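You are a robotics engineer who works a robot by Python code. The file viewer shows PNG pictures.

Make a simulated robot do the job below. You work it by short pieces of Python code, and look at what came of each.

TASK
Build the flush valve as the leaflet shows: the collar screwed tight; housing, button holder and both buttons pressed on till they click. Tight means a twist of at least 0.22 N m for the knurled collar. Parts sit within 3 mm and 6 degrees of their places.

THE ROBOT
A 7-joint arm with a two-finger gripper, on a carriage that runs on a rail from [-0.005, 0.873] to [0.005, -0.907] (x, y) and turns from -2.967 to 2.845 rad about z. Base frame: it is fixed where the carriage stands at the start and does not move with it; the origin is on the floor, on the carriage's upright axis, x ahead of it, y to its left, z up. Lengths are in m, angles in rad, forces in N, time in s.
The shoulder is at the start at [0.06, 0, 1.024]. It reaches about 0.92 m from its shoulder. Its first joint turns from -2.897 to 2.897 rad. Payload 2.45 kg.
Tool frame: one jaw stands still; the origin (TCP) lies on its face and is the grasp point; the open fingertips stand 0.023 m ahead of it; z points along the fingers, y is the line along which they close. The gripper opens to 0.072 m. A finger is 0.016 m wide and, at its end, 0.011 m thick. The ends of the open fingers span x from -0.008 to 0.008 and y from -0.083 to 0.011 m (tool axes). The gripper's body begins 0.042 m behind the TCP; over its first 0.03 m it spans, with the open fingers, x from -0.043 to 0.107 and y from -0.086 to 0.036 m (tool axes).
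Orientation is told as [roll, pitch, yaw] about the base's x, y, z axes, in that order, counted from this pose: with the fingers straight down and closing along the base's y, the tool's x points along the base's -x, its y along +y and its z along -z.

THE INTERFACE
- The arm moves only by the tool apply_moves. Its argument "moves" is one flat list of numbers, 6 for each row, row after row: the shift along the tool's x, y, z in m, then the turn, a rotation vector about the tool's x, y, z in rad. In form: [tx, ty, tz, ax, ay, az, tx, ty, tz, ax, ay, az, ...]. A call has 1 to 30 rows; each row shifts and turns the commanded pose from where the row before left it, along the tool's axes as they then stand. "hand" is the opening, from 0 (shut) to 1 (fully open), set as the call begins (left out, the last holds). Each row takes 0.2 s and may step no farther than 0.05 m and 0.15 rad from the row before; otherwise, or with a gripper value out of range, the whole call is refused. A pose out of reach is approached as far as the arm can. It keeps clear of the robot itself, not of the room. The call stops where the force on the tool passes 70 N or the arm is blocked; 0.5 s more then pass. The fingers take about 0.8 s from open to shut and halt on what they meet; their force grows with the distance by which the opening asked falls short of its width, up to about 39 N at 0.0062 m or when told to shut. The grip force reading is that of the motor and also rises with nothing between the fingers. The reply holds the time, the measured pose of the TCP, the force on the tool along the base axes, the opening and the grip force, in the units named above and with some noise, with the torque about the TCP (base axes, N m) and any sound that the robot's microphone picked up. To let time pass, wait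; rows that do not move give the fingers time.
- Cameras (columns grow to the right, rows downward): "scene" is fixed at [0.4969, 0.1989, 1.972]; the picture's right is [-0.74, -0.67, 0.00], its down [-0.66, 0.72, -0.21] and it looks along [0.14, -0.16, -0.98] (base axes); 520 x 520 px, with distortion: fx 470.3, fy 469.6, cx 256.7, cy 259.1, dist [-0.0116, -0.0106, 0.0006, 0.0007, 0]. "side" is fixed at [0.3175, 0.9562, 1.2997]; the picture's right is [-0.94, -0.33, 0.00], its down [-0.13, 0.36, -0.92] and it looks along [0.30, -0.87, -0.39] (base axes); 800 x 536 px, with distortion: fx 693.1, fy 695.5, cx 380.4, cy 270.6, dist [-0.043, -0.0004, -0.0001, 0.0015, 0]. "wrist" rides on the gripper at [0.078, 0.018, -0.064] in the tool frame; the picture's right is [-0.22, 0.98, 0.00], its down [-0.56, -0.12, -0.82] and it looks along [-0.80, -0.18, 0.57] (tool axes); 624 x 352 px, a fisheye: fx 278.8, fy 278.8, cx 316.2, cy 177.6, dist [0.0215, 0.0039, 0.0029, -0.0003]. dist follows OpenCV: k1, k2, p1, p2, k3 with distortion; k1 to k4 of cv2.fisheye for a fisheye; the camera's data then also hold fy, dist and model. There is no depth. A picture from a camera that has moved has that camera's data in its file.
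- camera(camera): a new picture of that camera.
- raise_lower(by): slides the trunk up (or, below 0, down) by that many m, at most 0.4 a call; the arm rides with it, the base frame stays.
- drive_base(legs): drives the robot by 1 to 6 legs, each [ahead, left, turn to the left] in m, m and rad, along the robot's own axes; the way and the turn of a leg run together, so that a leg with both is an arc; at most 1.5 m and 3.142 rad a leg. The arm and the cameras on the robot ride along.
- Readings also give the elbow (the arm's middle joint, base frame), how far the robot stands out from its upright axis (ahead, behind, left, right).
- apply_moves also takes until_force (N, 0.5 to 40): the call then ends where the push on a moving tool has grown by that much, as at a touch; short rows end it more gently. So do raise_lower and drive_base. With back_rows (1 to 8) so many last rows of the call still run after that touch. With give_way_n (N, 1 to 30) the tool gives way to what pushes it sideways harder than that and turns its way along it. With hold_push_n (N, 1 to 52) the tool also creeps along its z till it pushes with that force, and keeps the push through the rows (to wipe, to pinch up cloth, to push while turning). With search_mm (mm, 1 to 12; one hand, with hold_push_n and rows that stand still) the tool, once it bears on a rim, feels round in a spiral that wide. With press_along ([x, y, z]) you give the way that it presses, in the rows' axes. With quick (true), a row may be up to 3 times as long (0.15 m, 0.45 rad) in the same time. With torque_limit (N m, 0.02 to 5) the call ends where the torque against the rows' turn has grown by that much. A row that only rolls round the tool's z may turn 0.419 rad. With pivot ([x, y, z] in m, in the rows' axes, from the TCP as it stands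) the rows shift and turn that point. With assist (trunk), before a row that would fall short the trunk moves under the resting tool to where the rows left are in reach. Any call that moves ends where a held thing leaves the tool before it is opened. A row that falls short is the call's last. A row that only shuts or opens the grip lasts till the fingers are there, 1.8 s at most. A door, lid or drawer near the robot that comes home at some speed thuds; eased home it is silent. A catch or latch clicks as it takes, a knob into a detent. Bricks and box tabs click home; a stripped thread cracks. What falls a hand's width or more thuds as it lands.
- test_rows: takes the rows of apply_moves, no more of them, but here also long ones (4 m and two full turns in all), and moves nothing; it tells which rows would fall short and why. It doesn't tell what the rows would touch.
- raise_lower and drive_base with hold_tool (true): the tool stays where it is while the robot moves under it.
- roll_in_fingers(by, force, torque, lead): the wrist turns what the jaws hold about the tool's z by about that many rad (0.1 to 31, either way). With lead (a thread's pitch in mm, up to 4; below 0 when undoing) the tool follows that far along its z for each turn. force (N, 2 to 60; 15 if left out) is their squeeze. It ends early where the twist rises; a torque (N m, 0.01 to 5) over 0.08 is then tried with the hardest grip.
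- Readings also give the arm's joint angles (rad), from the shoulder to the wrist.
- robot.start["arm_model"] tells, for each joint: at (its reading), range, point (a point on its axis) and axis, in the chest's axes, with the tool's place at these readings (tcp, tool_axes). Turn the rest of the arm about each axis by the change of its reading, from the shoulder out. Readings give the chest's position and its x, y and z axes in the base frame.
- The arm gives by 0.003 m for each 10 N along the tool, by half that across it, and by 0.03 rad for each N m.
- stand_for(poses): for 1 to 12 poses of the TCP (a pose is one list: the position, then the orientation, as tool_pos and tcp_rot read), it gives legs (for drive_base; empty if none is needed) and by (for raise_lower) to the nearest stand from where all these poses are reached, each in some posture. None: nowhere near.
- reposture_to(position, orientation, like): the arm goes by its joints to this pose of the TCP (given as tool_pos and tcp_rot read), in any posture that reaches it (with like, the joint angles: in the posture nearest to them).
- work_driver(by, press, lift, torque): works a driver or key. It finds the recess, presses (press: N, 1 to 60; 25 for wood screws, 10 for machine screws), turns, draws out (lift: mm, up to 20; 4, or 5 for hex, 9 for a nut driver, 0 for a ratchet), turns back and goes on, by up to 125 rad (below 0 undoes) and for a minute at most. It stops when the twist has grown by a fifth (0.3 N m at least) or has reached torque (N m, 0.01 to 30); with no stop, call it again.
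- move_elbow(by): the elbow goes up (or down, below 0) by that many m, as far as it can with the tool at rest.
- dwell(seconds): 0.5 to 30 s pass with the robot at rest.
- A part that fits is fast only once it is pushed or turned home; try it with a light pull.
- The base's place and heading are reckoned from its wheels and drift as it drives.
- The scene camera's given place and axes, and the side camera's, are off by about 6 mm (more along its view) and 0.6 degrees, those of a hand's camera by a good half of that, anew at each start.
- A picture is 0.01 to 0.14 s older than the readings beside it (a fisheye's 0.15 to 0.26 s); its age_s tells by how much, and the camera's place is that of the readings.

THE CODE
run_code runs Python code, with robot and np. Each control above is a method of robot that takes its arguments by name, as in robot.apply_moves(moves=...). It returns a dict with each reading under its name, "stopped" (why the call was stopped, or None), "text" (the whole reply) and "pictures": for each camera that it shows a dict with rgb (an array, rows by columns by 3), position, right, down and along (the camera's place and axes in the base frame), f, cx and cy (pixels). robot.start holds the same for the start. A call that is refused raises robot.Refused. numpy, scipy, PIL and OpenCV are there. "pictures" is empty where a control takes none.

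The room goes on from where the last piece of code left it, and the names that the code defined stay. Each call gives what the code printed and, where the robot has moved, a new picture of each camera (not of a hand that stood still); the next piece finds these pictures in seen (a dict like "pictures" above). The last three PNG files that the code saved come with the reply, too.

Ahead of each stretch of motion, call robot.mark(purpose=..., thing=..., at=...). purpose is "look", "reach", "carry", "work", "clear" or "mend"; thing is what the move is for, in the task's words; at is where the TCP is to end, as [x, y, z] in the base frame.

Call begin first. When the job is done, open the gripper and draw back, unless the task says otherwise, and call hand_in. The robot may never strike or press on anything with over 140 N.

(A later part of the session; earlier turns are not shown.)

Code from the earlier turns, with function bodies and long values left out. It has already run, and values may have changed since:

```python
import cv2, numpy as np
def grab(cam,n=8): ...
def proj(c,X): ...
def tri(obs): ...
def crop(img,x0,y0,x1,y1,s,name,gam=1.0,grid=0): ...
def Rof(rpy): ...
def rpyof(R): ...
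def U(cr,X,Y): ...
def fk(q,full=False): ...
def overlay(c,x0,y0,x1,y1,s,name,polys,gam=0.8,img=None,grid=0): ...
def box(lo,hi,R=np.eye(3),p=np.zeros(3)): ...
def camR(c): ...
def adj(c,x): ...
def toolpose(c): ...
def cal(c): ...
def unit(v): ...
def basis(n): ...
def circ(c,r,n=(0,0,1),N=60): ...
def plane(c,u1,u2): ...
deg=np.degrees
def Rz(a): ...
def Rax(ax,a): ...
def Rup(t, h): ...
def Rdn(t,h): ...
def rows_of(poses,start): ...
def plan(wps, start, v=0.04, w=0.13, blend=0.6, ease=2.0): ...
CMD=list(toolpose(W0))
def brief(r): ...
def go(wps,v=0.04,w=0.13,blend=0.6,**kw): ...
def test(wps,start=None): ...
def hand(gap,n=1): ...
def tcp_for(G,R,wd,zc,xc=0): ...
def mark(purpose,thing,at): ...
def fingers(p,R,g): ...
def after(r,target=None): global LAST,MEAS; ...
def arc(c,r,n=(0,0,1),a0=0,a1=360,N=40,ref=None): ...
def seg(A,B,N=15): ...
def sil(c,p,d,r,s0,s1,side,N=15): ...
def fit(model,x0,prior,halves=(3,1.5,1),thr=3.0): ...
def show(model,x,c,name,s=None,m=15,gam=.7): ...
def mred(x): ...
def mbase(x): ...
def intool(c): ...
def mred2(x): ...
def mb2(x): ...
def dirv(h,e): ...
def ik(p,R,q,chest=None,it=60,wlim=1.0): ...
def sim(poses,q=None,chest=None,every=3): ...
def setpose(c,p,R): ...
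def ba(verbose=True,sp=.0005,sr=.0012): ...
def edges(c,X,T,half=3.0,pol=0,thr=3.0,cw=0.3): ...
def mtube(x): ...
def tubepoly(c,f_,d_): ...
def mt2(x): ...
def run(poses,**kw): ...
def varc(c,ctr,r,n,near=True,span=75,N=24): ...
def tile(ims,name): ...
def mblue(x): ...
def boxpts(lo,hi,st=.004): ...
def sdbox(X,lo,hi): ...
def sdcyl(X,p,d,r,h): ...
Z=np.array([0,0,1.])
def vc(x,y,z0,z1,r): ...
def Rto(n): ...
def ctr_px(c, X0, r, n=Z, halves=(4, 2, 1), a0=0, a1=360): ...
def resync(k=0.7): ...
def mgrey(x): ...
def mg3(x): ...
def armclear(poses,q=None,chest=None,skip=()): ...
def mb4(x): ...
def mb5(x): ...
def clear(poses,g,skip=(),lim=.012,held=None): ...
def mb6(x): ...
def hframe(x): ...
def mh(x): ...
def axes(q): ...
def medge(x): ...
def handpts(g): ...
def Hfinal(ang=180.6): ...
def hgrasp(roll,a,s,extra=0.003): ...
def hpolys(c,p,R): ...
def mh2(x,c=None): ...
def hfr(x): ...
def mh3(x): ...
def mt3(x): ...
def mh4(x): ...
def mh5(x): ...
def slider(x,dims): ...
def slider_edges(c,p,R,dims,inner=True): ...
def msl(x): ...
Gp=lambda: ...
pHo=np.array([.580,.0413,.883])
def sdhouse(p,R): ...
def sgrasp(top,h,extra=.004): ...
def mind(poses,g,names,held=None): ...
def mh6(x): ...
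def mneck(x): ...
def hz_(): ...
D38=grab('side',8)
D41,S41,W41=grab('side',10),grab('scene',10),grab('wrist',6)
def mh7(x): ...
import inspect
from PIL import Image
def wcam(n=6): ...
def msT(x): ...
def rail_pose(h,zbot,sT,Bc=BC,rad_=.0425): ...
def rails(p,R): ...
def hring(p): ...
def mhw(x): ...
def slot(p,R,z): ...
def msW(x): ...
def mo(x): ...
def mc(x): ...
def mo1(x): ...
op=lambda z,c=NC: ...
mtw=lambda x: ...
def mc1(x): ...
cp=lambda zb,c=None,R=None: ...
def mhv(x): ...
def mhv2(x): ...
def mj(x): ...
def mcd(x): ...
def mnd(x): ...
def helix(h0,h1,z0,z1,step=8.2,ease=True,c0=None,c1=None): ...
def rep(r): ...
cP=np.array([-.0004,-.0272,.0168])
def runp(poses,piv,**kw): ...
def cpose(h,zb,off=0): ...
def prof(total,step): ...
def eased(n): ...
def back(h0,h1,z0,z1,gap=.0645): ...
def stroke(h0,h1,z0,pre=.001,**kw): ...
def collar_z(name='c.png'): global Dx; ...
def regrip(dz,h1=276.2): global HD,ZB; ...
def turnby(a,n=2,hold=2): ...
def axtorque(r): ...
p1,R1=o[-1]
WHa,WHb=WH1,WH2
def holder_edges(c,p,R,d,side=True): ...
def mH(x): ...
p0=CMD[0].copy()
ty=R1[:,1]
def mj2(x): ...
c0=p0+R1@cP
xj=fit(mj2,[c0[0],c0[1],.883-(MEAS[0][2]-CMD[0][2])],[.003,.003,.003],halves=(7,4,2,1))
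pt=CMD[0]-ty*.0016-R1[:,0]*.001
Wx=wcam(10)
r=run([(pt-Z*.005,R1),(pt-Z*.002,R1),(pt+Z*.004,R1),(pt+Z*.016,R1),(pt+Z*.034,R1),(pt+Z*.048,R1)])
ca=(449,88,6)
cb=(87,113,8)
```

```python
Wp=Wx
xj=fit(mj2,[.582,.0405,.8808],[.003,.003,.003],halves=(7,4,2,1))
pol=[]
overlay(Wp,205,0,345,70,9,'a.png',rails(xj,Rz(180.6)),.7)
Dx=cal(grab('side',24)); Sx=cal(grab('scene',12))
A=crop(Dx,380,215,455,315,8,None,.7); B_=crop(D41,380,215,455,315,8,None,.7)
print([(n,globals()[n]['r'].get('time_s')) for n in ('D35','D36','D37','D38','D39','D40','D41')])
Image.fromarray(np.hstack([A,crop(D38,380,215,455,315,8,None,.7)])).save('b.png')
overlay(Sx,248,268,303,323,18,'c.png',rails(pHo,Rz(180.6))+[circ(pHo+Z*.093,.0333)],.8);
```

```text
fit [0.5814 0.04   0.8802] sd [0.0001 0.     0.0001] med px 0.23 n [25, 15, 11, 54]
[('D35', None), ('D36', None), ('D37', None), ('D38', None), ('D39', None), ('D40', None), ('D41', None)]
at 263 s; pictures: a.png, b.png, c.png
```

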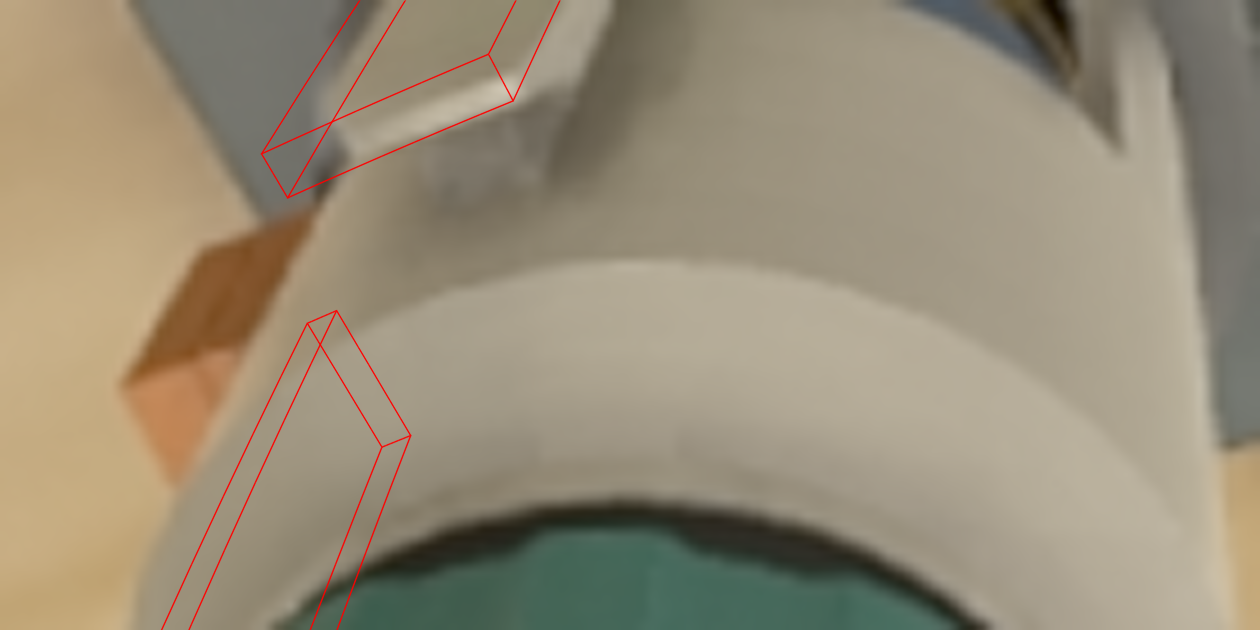

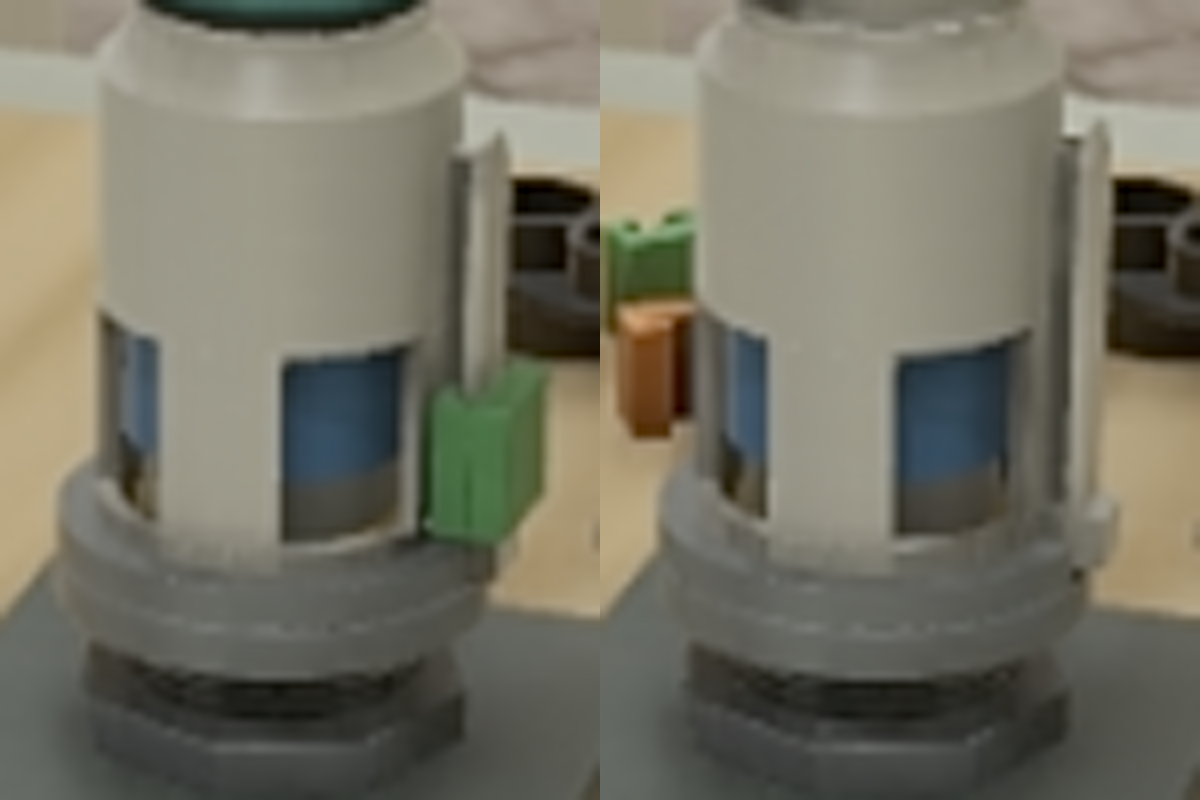

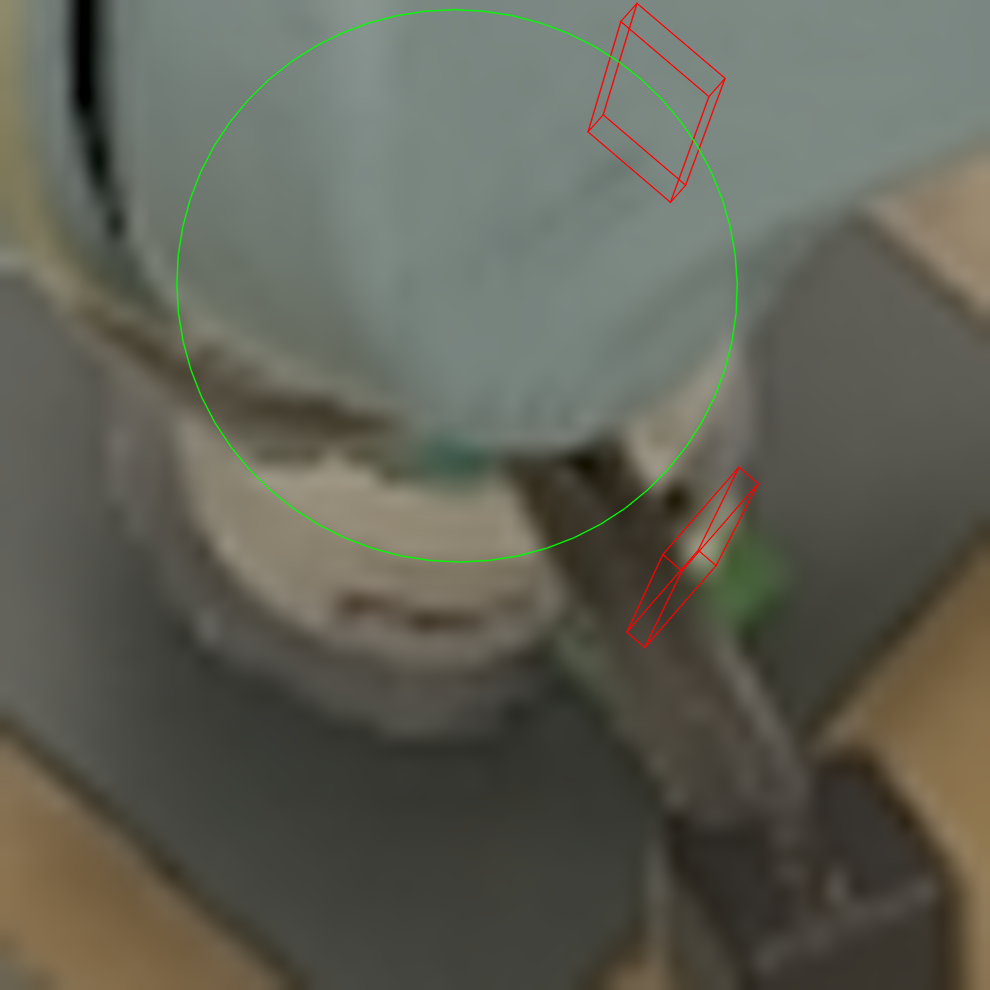

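```python
Wp=wcam(10); Wx=Wp
def mtop(x):
    p=x[:3]; t=p+Z*.1684
    return [(Wx,arc(t,.0125)),(Wx,sil(Wx,t,Z,.0154,-.028,-.004,1)),(Wx,sil(Wx,t,Z,.0154,-.028,-.004,-1))]
ax=np.array([.5812,.0402,0]); pgp=ax-R1@[-.001,-.0285,0]+Z*1.0215
mark('mend','housing',pgp)
poses=plan([(pgp+ty*.0045+Z*.03,R1),(pgp+ty*.004,R1,.015)],CMD,.025,.13,.5)+[(pgp+ty*.002,R1),(pgp+ty*.002,R1)]
r=run(poses,hand=.066/.072); rep(r)
Wx=wcam(10); xj=fit(mj2,[ax[0],ax[1],.883],[.003,.003,.003],halves=(7,4,2,1)); show(mj2,xj,Wx,'a.png',m=40); print('axis in tool',R1.T@(xj+Z*.1295-CMD[0]))
```

```text
time_s: 265.2 | tool_pos: [0.5835, 0.0709, 1.0209] | tcp_rot: [-0.007, -0.003, -0.118] | wrist_force: [-0.6, 0.4, 0.1] | moment: [0.03, -0.01, -0.05] | finger_gap: 0.0659 | grasp_force: 0.1 | joint angles: [-0.148, 1.169, 1.391, 1.07, 2.651, -1.979, -1.187] | joints allow a turn about the tool's z of: [4.363, -2.443] | chest position: [0.001, -0.3066, 1.0211]
  meas [0.5819 0.0698 1.0202] err mm [-1.9 -0.8 -1.2] deg [-0.34 -0.14 -0.12]
>> heard None F [-0.6  0.4  0.1] M axis [ 0.03 -0.02 -0.03] bottom 0.9946 0.9951 centre [0.5791 0.0426] heading 173.2
fit [0.5817 0.0416 0.8844] sd [0. 0. 0.] med px 0.14 n [35, 15, 15, 48]
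a.png (162, 8, 3)
axis in tool [-0.00130672 -0.029048    0.00762832]
at 265 s; pictures: scene, wrist, side, a.png
```

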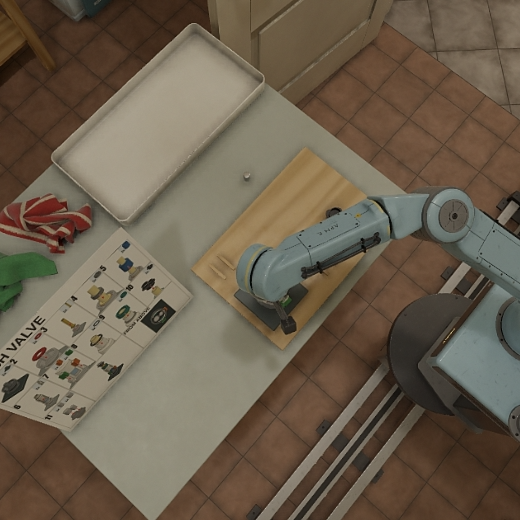

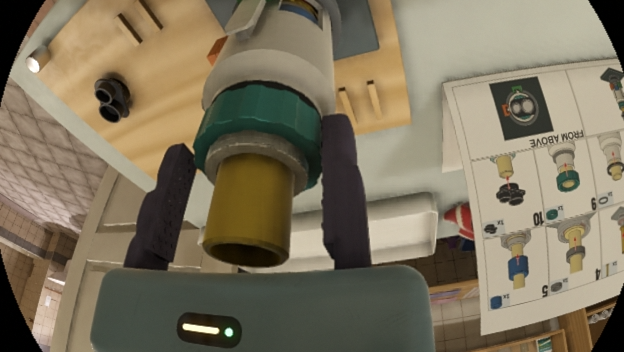

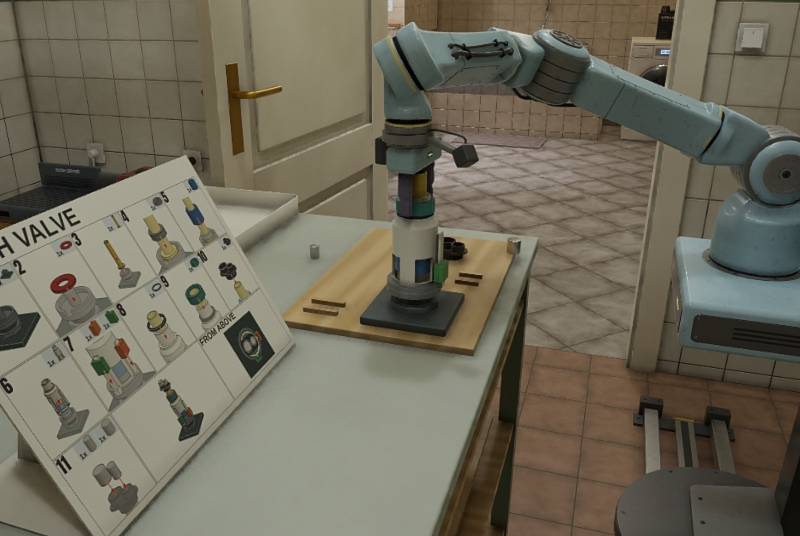

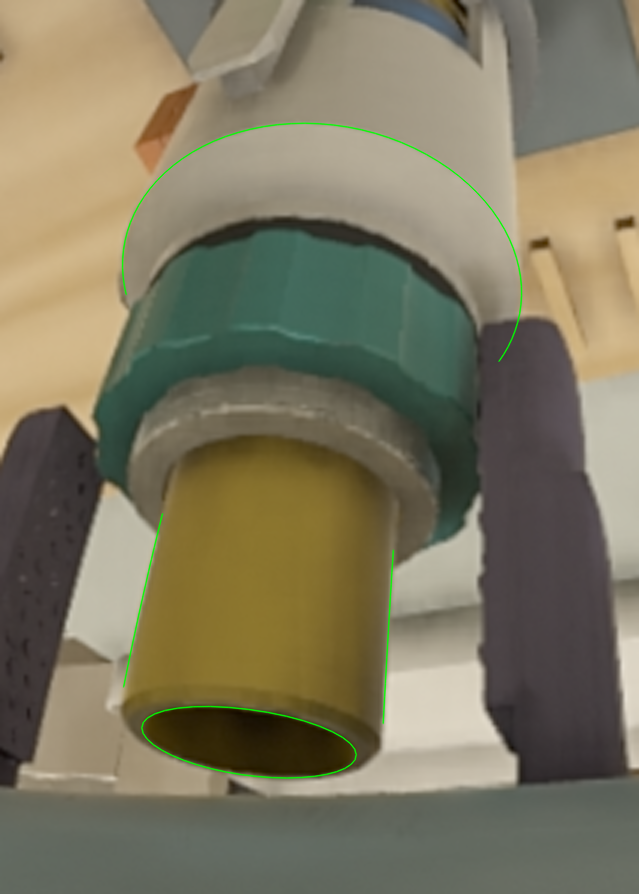

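```python
Wref=Wx
r=run([(CMD[0]-ty*.0007,R1)]); r=hand(0); rep(r)
def winedge(D):
    # column of the front window's edge in the side picture
    X,T=seg(pHo+Rz(110.6)@[.0333,0,.028],pHo+Rz(110.6)@[.0333,0,.044],15); u,n,ok=edges(D,X,T,3); a=(u-proj(D,X))[ok,0].mean()
    X,T=sil(D,pHo,Z,.0333,.055,.088,-1); u,n,ok=edges(D,X,T,2); b=(u-proj(D,X))[ok,0].mean(); return round(float(a),2),round(float(b),2)
Dx=cal(grab('side',14)); print('edge before',winedge(Dx),'D38',winedge(cal(D38)))
pgp=CMD[0].copy(); o=turnby(-2.1,2,0); p2,R2=o[-1]
r=run([(pgp+Z*.002,R1),(o[0][0]+Z*.004,o[0][1]),(p2+Z*.0045,R2),(p2+Z*.0045,R2),(p2+Z*.0045,R2)]); rep(r)
Dx=cal(grab('side',14)); print('edge after',winedge(Dx)); crop(Dx,380,215,455,315,9,'b.png',.7)
Wx=wcam(10); Image.fromarray(np.hstack([crop(Wref,190,0,340,170,4,None,.7),crop(Wx,190,0,340,170,4,None,.7)])).save('a.png')
```

```text
time_s: 265.5 | tool_pos: [0.5835, 0.0709, 1.0209] | tcp_rot: [-0.007, -0.003, -0.118] | wrist_force: [1.1, -0.7, 0.4] | moment: [-0.01, -0.01, -0.01] | finger_gap: 0.0659 | grasp_force: 0.1 | joint angles: [-0.148, 1.171, 1.391, 1.07, 2.651, -1.979, -1.187] | joints allow a turn about the tool's z of: [4.363, -2.443] | chest position: [0.001, -0.3066, 1.0211]
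  meas [0.5819 0.0698 1.0202] err mm [-1.8 -0.1 -1.2] deg [-0.35 -0.14 -0.12]
time_s: 266.8 | tool_pos: [0.5832, 0.0697, 1.0208] | tcp_rot: [-0.006, -0.001, -0.116] | wrist_force: [-0.6, -0.3, -0.4] | mean force: [0.05, -0.29, 0.02] | moment: [-0.02, 0.01, 0.02] | finger_gap: 0.0542 | grasp_force: 38.6 | joint angles: [-0.147, 1.171, 1.393, 1.072, 2.653, -1.979, -1.189] | joints allow a turn about the tool's z of: [4.363, -2.443] | chest position: [0.0011, -0.3067, 1.0211]
  meas [0.5838 0.0687 1.0206] err mm [ 0.1 -1.2 -0.9] deg [-0.3   0.03 -0.14]
>> heard None F [ 0.05 -0.29  0.02] M axis [-0.01  0.01  0.02] bottom 0.9949 0.995 centre [0.5809 0.0416] heading 173.2
edge before (-1.21, 0.22) D38 (0.44, 0.16)
time_s: 267.9 | tool_pos: [0.5819, 0.0698, 1.0247] | tcp_rot: [-0.002, -0.001, -0.078] | wrist_force: [0.1, 0.1, -0.1] | mean force: [-0.35, -0.23, -1.09] | moment: [0.07, -0.01, -0.01] | finger_gap: 0.0542 | grasp_force: 39.1 | joint angles: [-0.145, 1.168, 1.403, 1.072, 2.658, -1.99, -1.22] | joints allow a turn about the tool's z of: [4.363, -2.443] | chest position: [0.0011, -0.3067, 1.0211]
  meas [0.5821 0.0689 1.0246] err mm [-0.6 -1.1 -1.4] deg [-0.05 -0.01  0.06]
>> heard None F [-0.35 -0.23 -1.09] M axis [ 0.04 -0.01 -0.  ] bottom 0.9989 0.9989 centre [0.5803 0.0418] heading 175.5
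edge after (-0.19, 0.57)
at 268 s; pictures: scene, wrist, side, b.png, a.png
```

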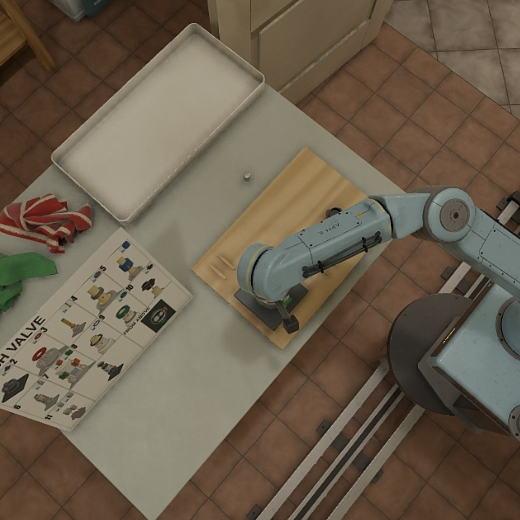

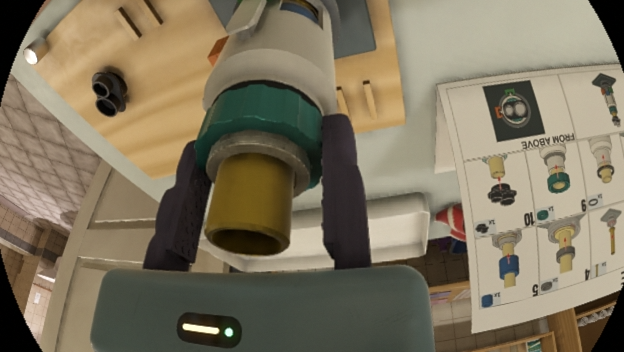

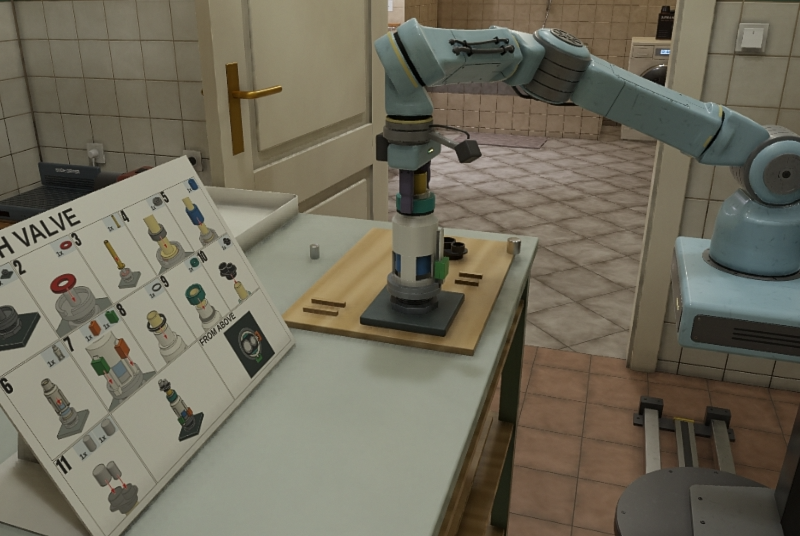

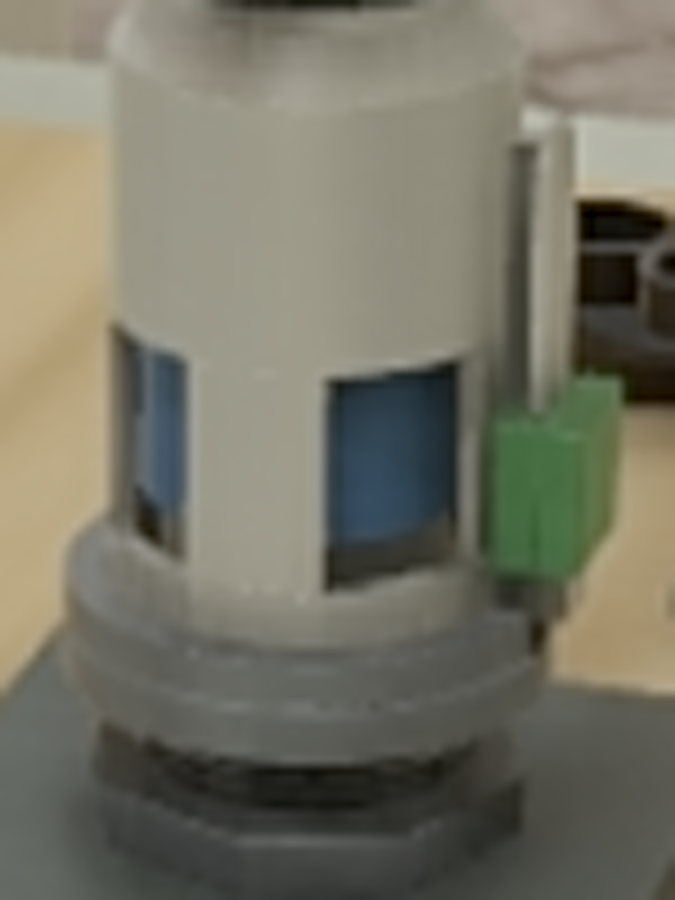

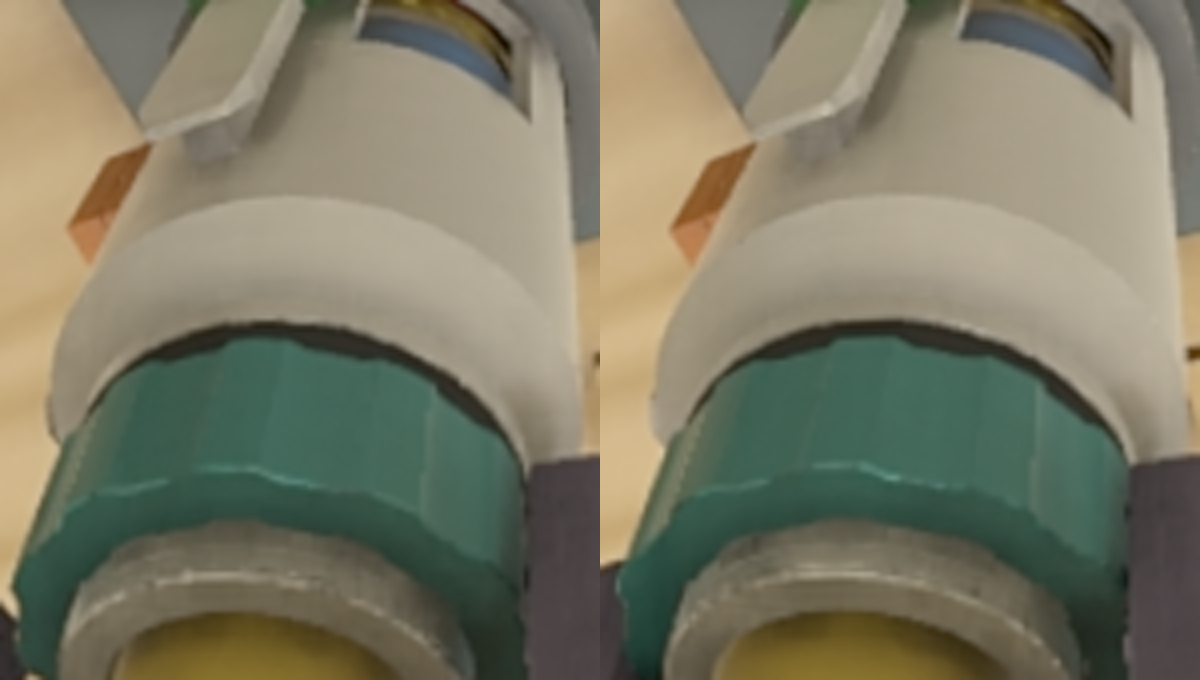

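```python
r=run([(p2+Z*z,R2) for z in (.003,.0015,.0003,-.0007,-.0015,-.0015,-.0015)]); rep(r)
if r.get('heard') is None:
    r=run([(p2+Z*z,R2) for z in (-.0023,-.003,-.003,-.003)]); rep(r)
Dx=cal(grab('side',14)); print('edge',winedge(Dx))
```

```text
time_s: 269.4 | tool_pos: [0.5818, 0.0699, 1.0209] | tcp_rot: [-0.004, -0.003, -0.078] | wrist_force: [0.7, 0.6, 1.8] | mean force: [-0.16, 0.4, 2.2] | moment: [-0.03, -0.03, 0.01] | finger_gap: 0.0542 | grasp_force: 38.8 | joint angles: [-0.145, 1.171, 1.4, 1.077, 2.649, -1.983, -1.22] | joints allow a turn about the tool's z of: [4.363, -2.443] | chest position: [0.0009, -0.3067, 1.0212]
  meas [0.5816 0.0695 1.0216] err mm [-1.1 -0.5  1.6] deg [-0.19 -0.04  0.02]
>> heard None F [-0.16  0.4   2.2 ] M axis [ 0.02 -0.04  0.02] bottom 0.9959 0.9951 centre [0.5798 0.0423] heading 175.4
time_s: 270.3 | tool_pos: [0.5831, 0.068, 1.0201] | tcp_rot: [-0.002, -0.003, -0.078] | wrist_force: [0.7, -1.4, 5.2] | mean force: [0.76, -1.07, 4.47] | moment: [0.04, -0.04, 0.02] | finger_gap: 0.0542 | grasp_force: 38.3 | joint angles: [-0.141, 1.173, 1.401, 1.082, 2.646, -1.977, -1.222] | joints allow a turn about the tool's z of: [4.363, -2.443] | chest position: [0.0008, -0.3069, 1.0212] | heard: snap
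  meas [0.5826 0.0693 1.0197] err mm [-0.  -0.7  1.2] deg [ 0.14 -0.13  0.14]
>> heard snap F [ 0.76 -1.07  4.47] M axis [ 0.18 -0.04 -0.  ] bottom 0.9939 0.9943 centre [0.581  0.0421] heading 175.5
edge (-0.27, 0.56)
at 270 s; pictures: scene, wrist, side
```

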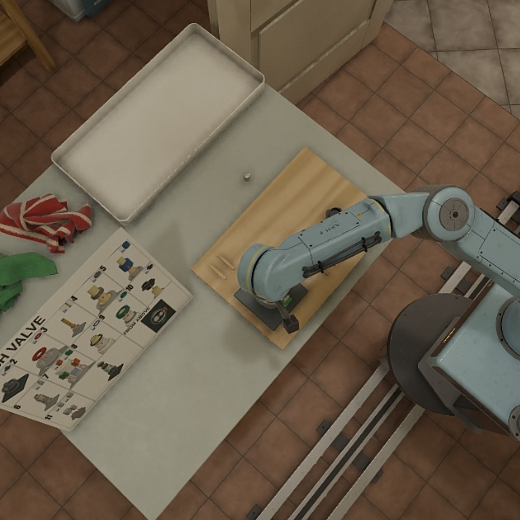

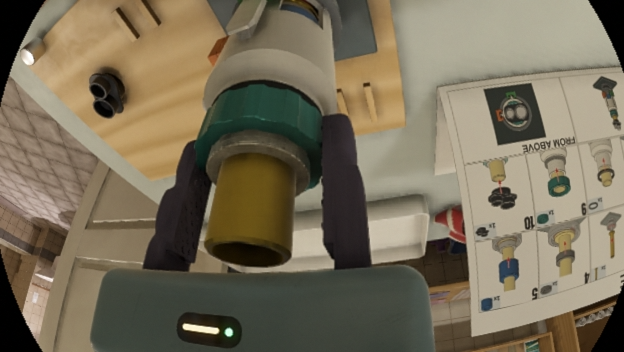

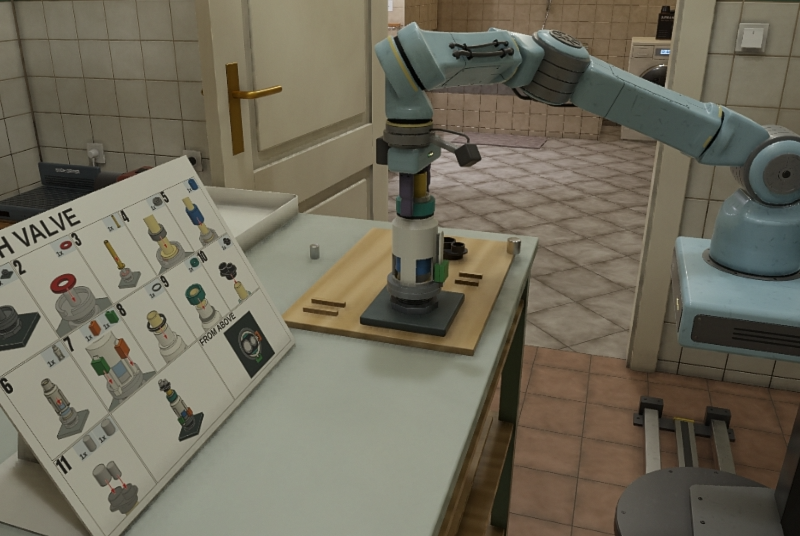

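```python
r=run([(p2+Z*z,R2) for z in (-.0018,-.0006,.0003,.0003,.0003)]); rep(r)
```

```text
time_s: 271.4 | tool_pos: [0.582, 0.0689, 1.0217] | tcp_rot: [-0.004, -0.003, -0.078] | wrist_force: [0.4, -0.3, -1.2] | mean force: [0.13, -0.13, -0.49] | moment: [0.02, -0.05, 0.02] | finger_gap: 0.0542 | grasp_force: 38.1 | joint angles: [-0.143, 1.169, 1.4, 1.079, 2.651, -1.981, -1.22] | joints allow a turn about the tool's z of: [4.363, -2.443] | chest position: [0.0011, -0.3066, 1.0211] | heard: pop
  meas [0.5813 0.0691 1.0224] err mm [-1.4 -0.9  0.6] deg [-0.08 -0.15  0.05]
>> heard pop F [ 0.13 -0.13 -0.49] M axis [ 0.01 -0.05  0.02] bottom 0.9967 0.9959 centre [0.5796 0.0419] heading 175.5
at 271 s; pictures: scene, wrist, side
```

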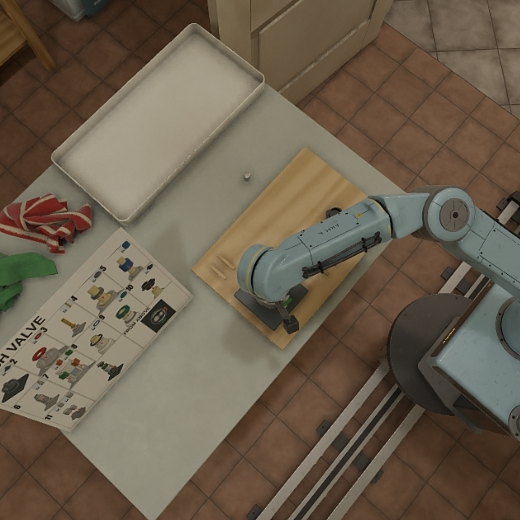

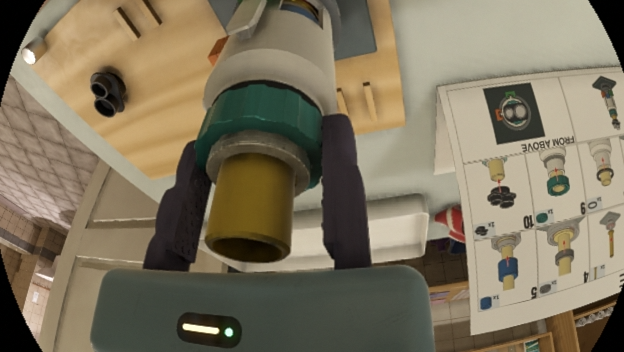

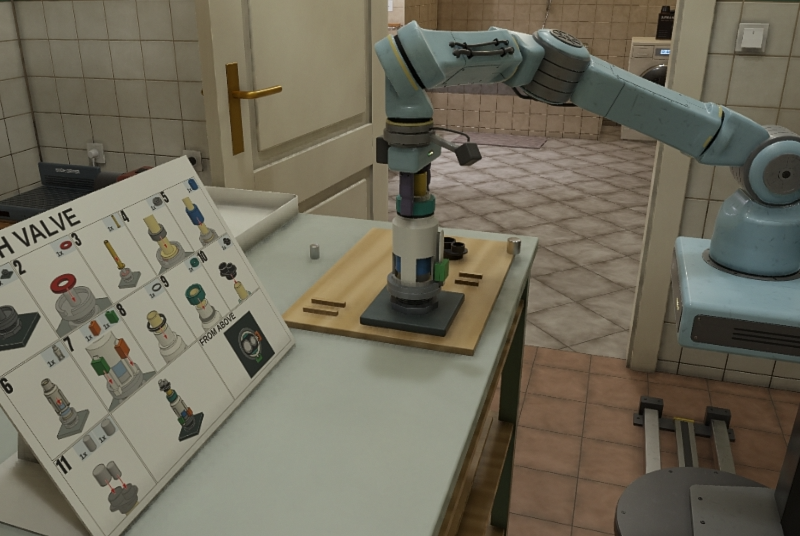

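```python
def tubetop():
    global Wx
    Wx=wcam(6); x=fit(lambda x:[(Wx,arc(np.r_[x[:2],x[2]],.0125))],CMD[0]+CMD[1]@[-.0013,-.0283,-.0313],[.0007,.001,.003],halves=(6,3,1.5,1)); print('>> tube top in tool',(CMD[1].T@(x-CMD[0])).round(4))
tubetop()
r=run([(p2+Z*z,R2) for z in (-.0007,-.0015,-.0022,-.0028,-.0028,-.0028)]); rep(r); tubetop()
if r.get('heard') is None:
    r=run([(p2+Z*z,R2) for z in (-.0034,-.004,-.004,-.004)]); rep(r); tubetop()
```

```text
fit [0.5804 0.0423 1.0518] sd [0.0004 0.0003 0.0002] med px 0.11 n [31]
>> tube top in tool [ 0.     -0.0278 -0.03  ]
time_s: 272.7 | tool_pos: [0.5821, 0.0685, 1.0211] | tcp_rot: [-0.004, -0.003, -0.078] | wrist_force: [-0.6, -2.7, 5.0] | mean force: [-0.35, -3.14, 4.42] | moment: [-0.03, -0.04, 0.01] | finger_gap: 0.0542 | grasp_force: 38.9 | joint angles: [-0.143, 1.173, 1.398, 1.08, 2.646, -1.977, -1.222] | joints allow a turn about the tool's z of: [4.363, -2.443] | chest position: [0.0008, -0.3071, 1.0212] | heard: snap
  meas [0.582  0.0694 1.0188] err mm [-0.7 -0.6  0.1] deg [-0.19 -0.1   0.07]
>> heard snap F [-0.35 -3.14  4.42] M axis [ 0.14 -0.05  0.01] bottom 0.9931 0.9953 centre [0.5803 0.0422] heading 175.5
fit [0.5814 0.0422 1.05  ] sd [0.0004 0.0003 0.0002] med px 0.2 n [32]
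>> tube top in tool [-0.001  -0.0279 -0.0313]
at 273 s; pictures: scene, wrist, side
```

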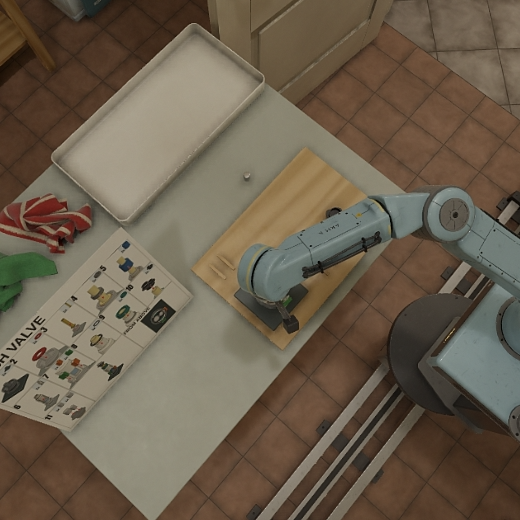

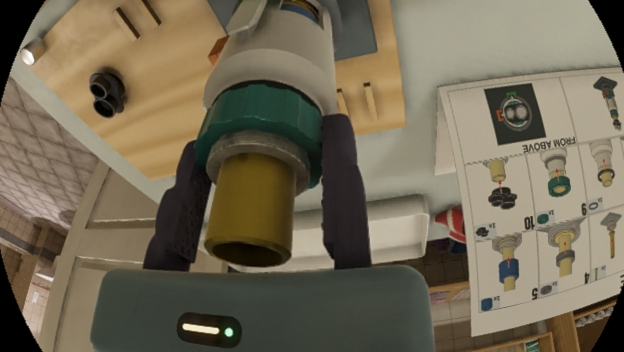

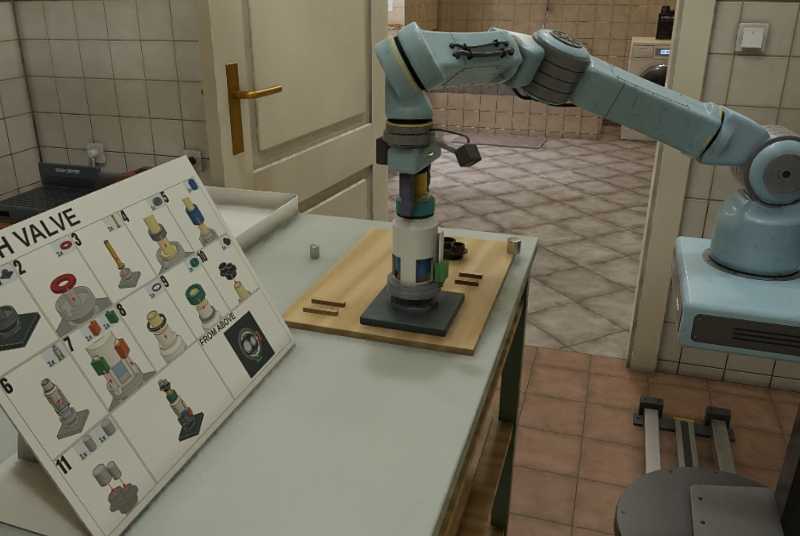

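```python
p3=CMD[0]+[-.0001,-.0007,0]
r=run([(p3,R2),(p3+Z*.0006,R2),(p3+Z*.0012,R2),(p3+Z*.0012,R2),(p3+Z*.0012,R2)]); rep(r); tubetop()
```

```text
time_s: 273.8 | tool_pos: [0.5821, 0.0684, 1.0211] | tcp_rot: [-0.004, -0.003, -0.078] | wrist_force: [0.8, -0.5, 3.1] | mean force: [0.55, -0.83, 2.33] | moment: [0.01, -0.07, 0.02] | finger_gap: 0.0542 | grasp_force: 38.3 | joint angles: [-0.141, 1.171, 1.398, 1.082, 2.646, -1.976, -1.222] | joints allow a turn about the tool's z of: [4.363, -2.443] | chest position: [0.0009, -0.3067, 1.0211]
  meas [0.5819 0.0693 1.0188] err mm [-0.7  0.  -1.1] deg [-0.16 -0.11  0.08]
>> heard None F [ 0.55 -0.83  2.33] M axis [ 0.09 -0.06  0.  ] bottom 0.9931 0.9953 centre [0.5802 0.0421] heading 175.5
fit [0.5813 0.0417 1.0513] sd [0.0004 0.0003 0.0002] med px 0.16 n [33]
>> tube top in tool [-0.0009 -0.0277 -0.0314]
at 274 s; pictures: scene, wrist, side
```

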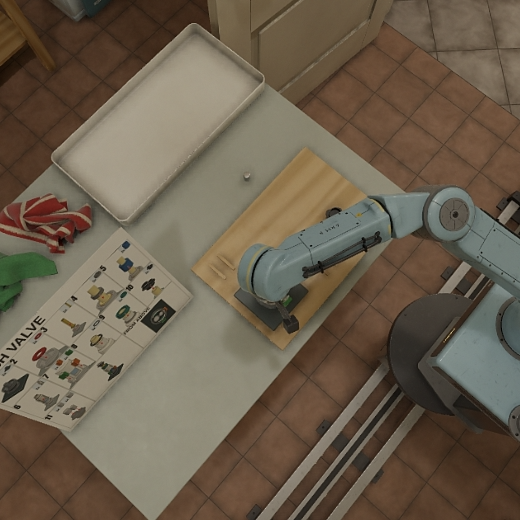

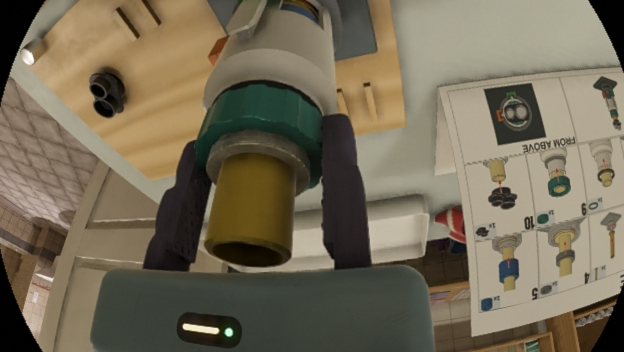

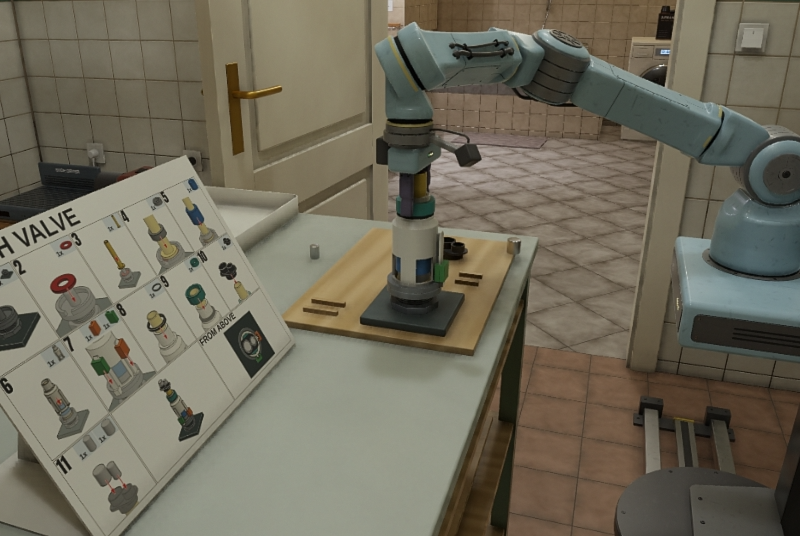

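```python
p3=CMD[0]+[.0001,-.0002,0]
r=run([(p3+Z*.0005,R2),(p3+Z*.001,R2),(p3+Z*.001,R2),(p3+Z*.001,R2)]); rep(r); tubetop()
if r.get('heard') is None and r['mean force'][2]>-1:
    r=run([(p3+Z*.0017,R2)]*4); rep(r); tubetop()
```

```text
time_s: 274.7 | tool_pos: [0.5821, 0.0684, 1.0211] | tcp_rot: [-0.004, -0.003, -0.078] | wrist_force: [-1.6, -1.2, -2.8] | mean force: [-0.47, -0.66, -2.02] | moment: [0.01, -0.07, -0.03] | finger_gap: 0.0542 | grasp_force: 38.5 | joint angles: [-0.14, 1.169, 1.398, 1.084, 2.648, -1.976, -1.222] | joints allow a turn about the tool's z of: [4.363, -2.443] | chest position: [0.0011, -0.3066, 1.0211]
  meas [0.582  0.0694 1.0188] err mm [-0.7  0.3 -2. ] deg [-0.15 -0.09  0.08]
>> heard None F [-0.47 -0.66 -2.02] M axis [-0.03 -0.07 -0.02] bottom 0.9932 0.9953 centre [0.5802 0.0421] heading 175.5
fit [0.581  0.0417 1.0524] sd [0.0005 0.0003 0.0002] med px 0.25 n [30]
>> tube top in tool [-0.0005 -0.0275 -0.0315]
at 275 s; pictures: scene, wrist, side
```

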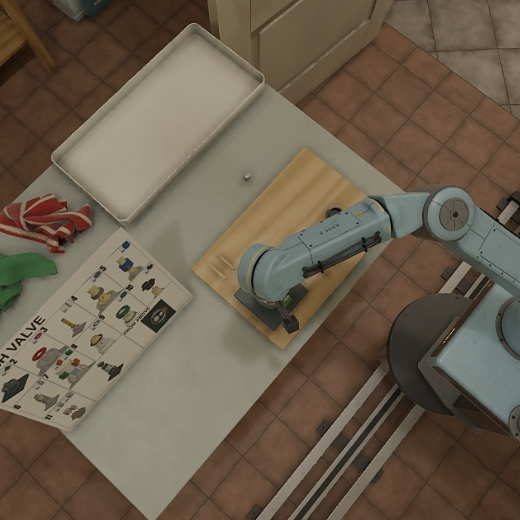

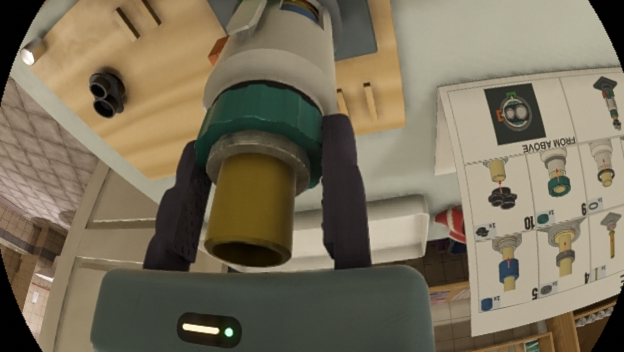

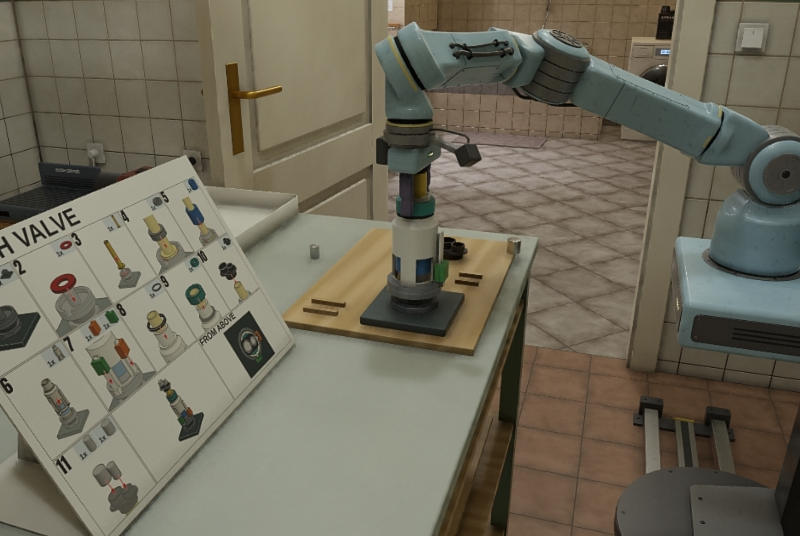

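```python
p4=CMD[0]+[0,.0001,-.0007]; ty=R2[:,1]
mark('clear','collar',p4+ty*.005+Z*.07)
r=run([(p4,R2)]); print(r.get('heard'))
r=hand(.066); print('>>',r.get('heard'))
if r.get('heard') is None:
    r=run([(p4+ty*.003,R2),(p4+ty*.005+Z*.003,R2),(p4+ty*.005+Z*.015,R2),(p4+ty*.005+Z*.035,R2),(p4+ty*.005+Z*.055,R2),(p4+ty*.005+Z*.068,R2)]); print('>>',r.get('heard'))
Sg=cal(S41); Dg=cal(grab('side',14))
for nm,a,b in [('big',(378,323),(362,650)),('small',(450,651),(216,353))]:
    print(nm,tri([(WHa,U(ca,*a)),(WHb,U(cb,*b))]))
crop(Sg,315,198,357,240,22,'c.png',.5,grid=10);
```

```text
time_s: 275.0 | tool_pos: [0.5821, 0.0684, 1.0211] | tcp_rot: [-0.004, -0.003, -0.078] | wrist_force: [1.0, 0.0, -1.6] | moment: [-0.01, -0.04, 0.0] | finger_gap: 0.0542 | grasp_force: 38.6 | joint angles: [-0.14, 1.171, 1.398, 1.084, 2.646, -1.974, -1.223] | joints allow a turn about the tool's z of: [4.363, -2.443] | chest position: [0.001, -0.3066, 1.0211]
  meas [0.5819 0.0694 1.0189] err mm [-0.8  0.2 -1.3] deg [-0.14 -0.09  0.08]
None
time_s: 275.6 | tool_pos: [0.581, 0.0675, 1.0206] | tcp_rot: [-0.002, -0.003, -0.078] | wrist_force: [0.2, -0.3, -0.5] | mean force: [0.34, 0.34, 0.67] | moment: [0.02, 0.02, -0.01] | finger_gap: 0.0657 | grasp_force: 0.1 | joint angles: [-0.138, 1.169, 1.4, 1.091, 2.644, -1.97, -1.222] | joints allow a turn about the tool's z of: [4.363, -2.443] | chest position: [0.0011, -0.3066, 1.0211] | heard: pop
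  meas [0.581  0.0673 1.0201] err mm [-1.7 -1.9 -0.1] deg [-0.16 -0.12  0.16]
>> pop
big (array([ 0.59786469, -0.20655736,  0.86705538]), [array([-0.1, -1.1]), array([-0.3, -0.7])])
small (array([ 0.5748978 , -0.19162736,  0.86725057]), [array([-0. , -0.2]), array([-0.1, -0.1])])
at 276 s; pictures: scene, wrist, side, c.png
```

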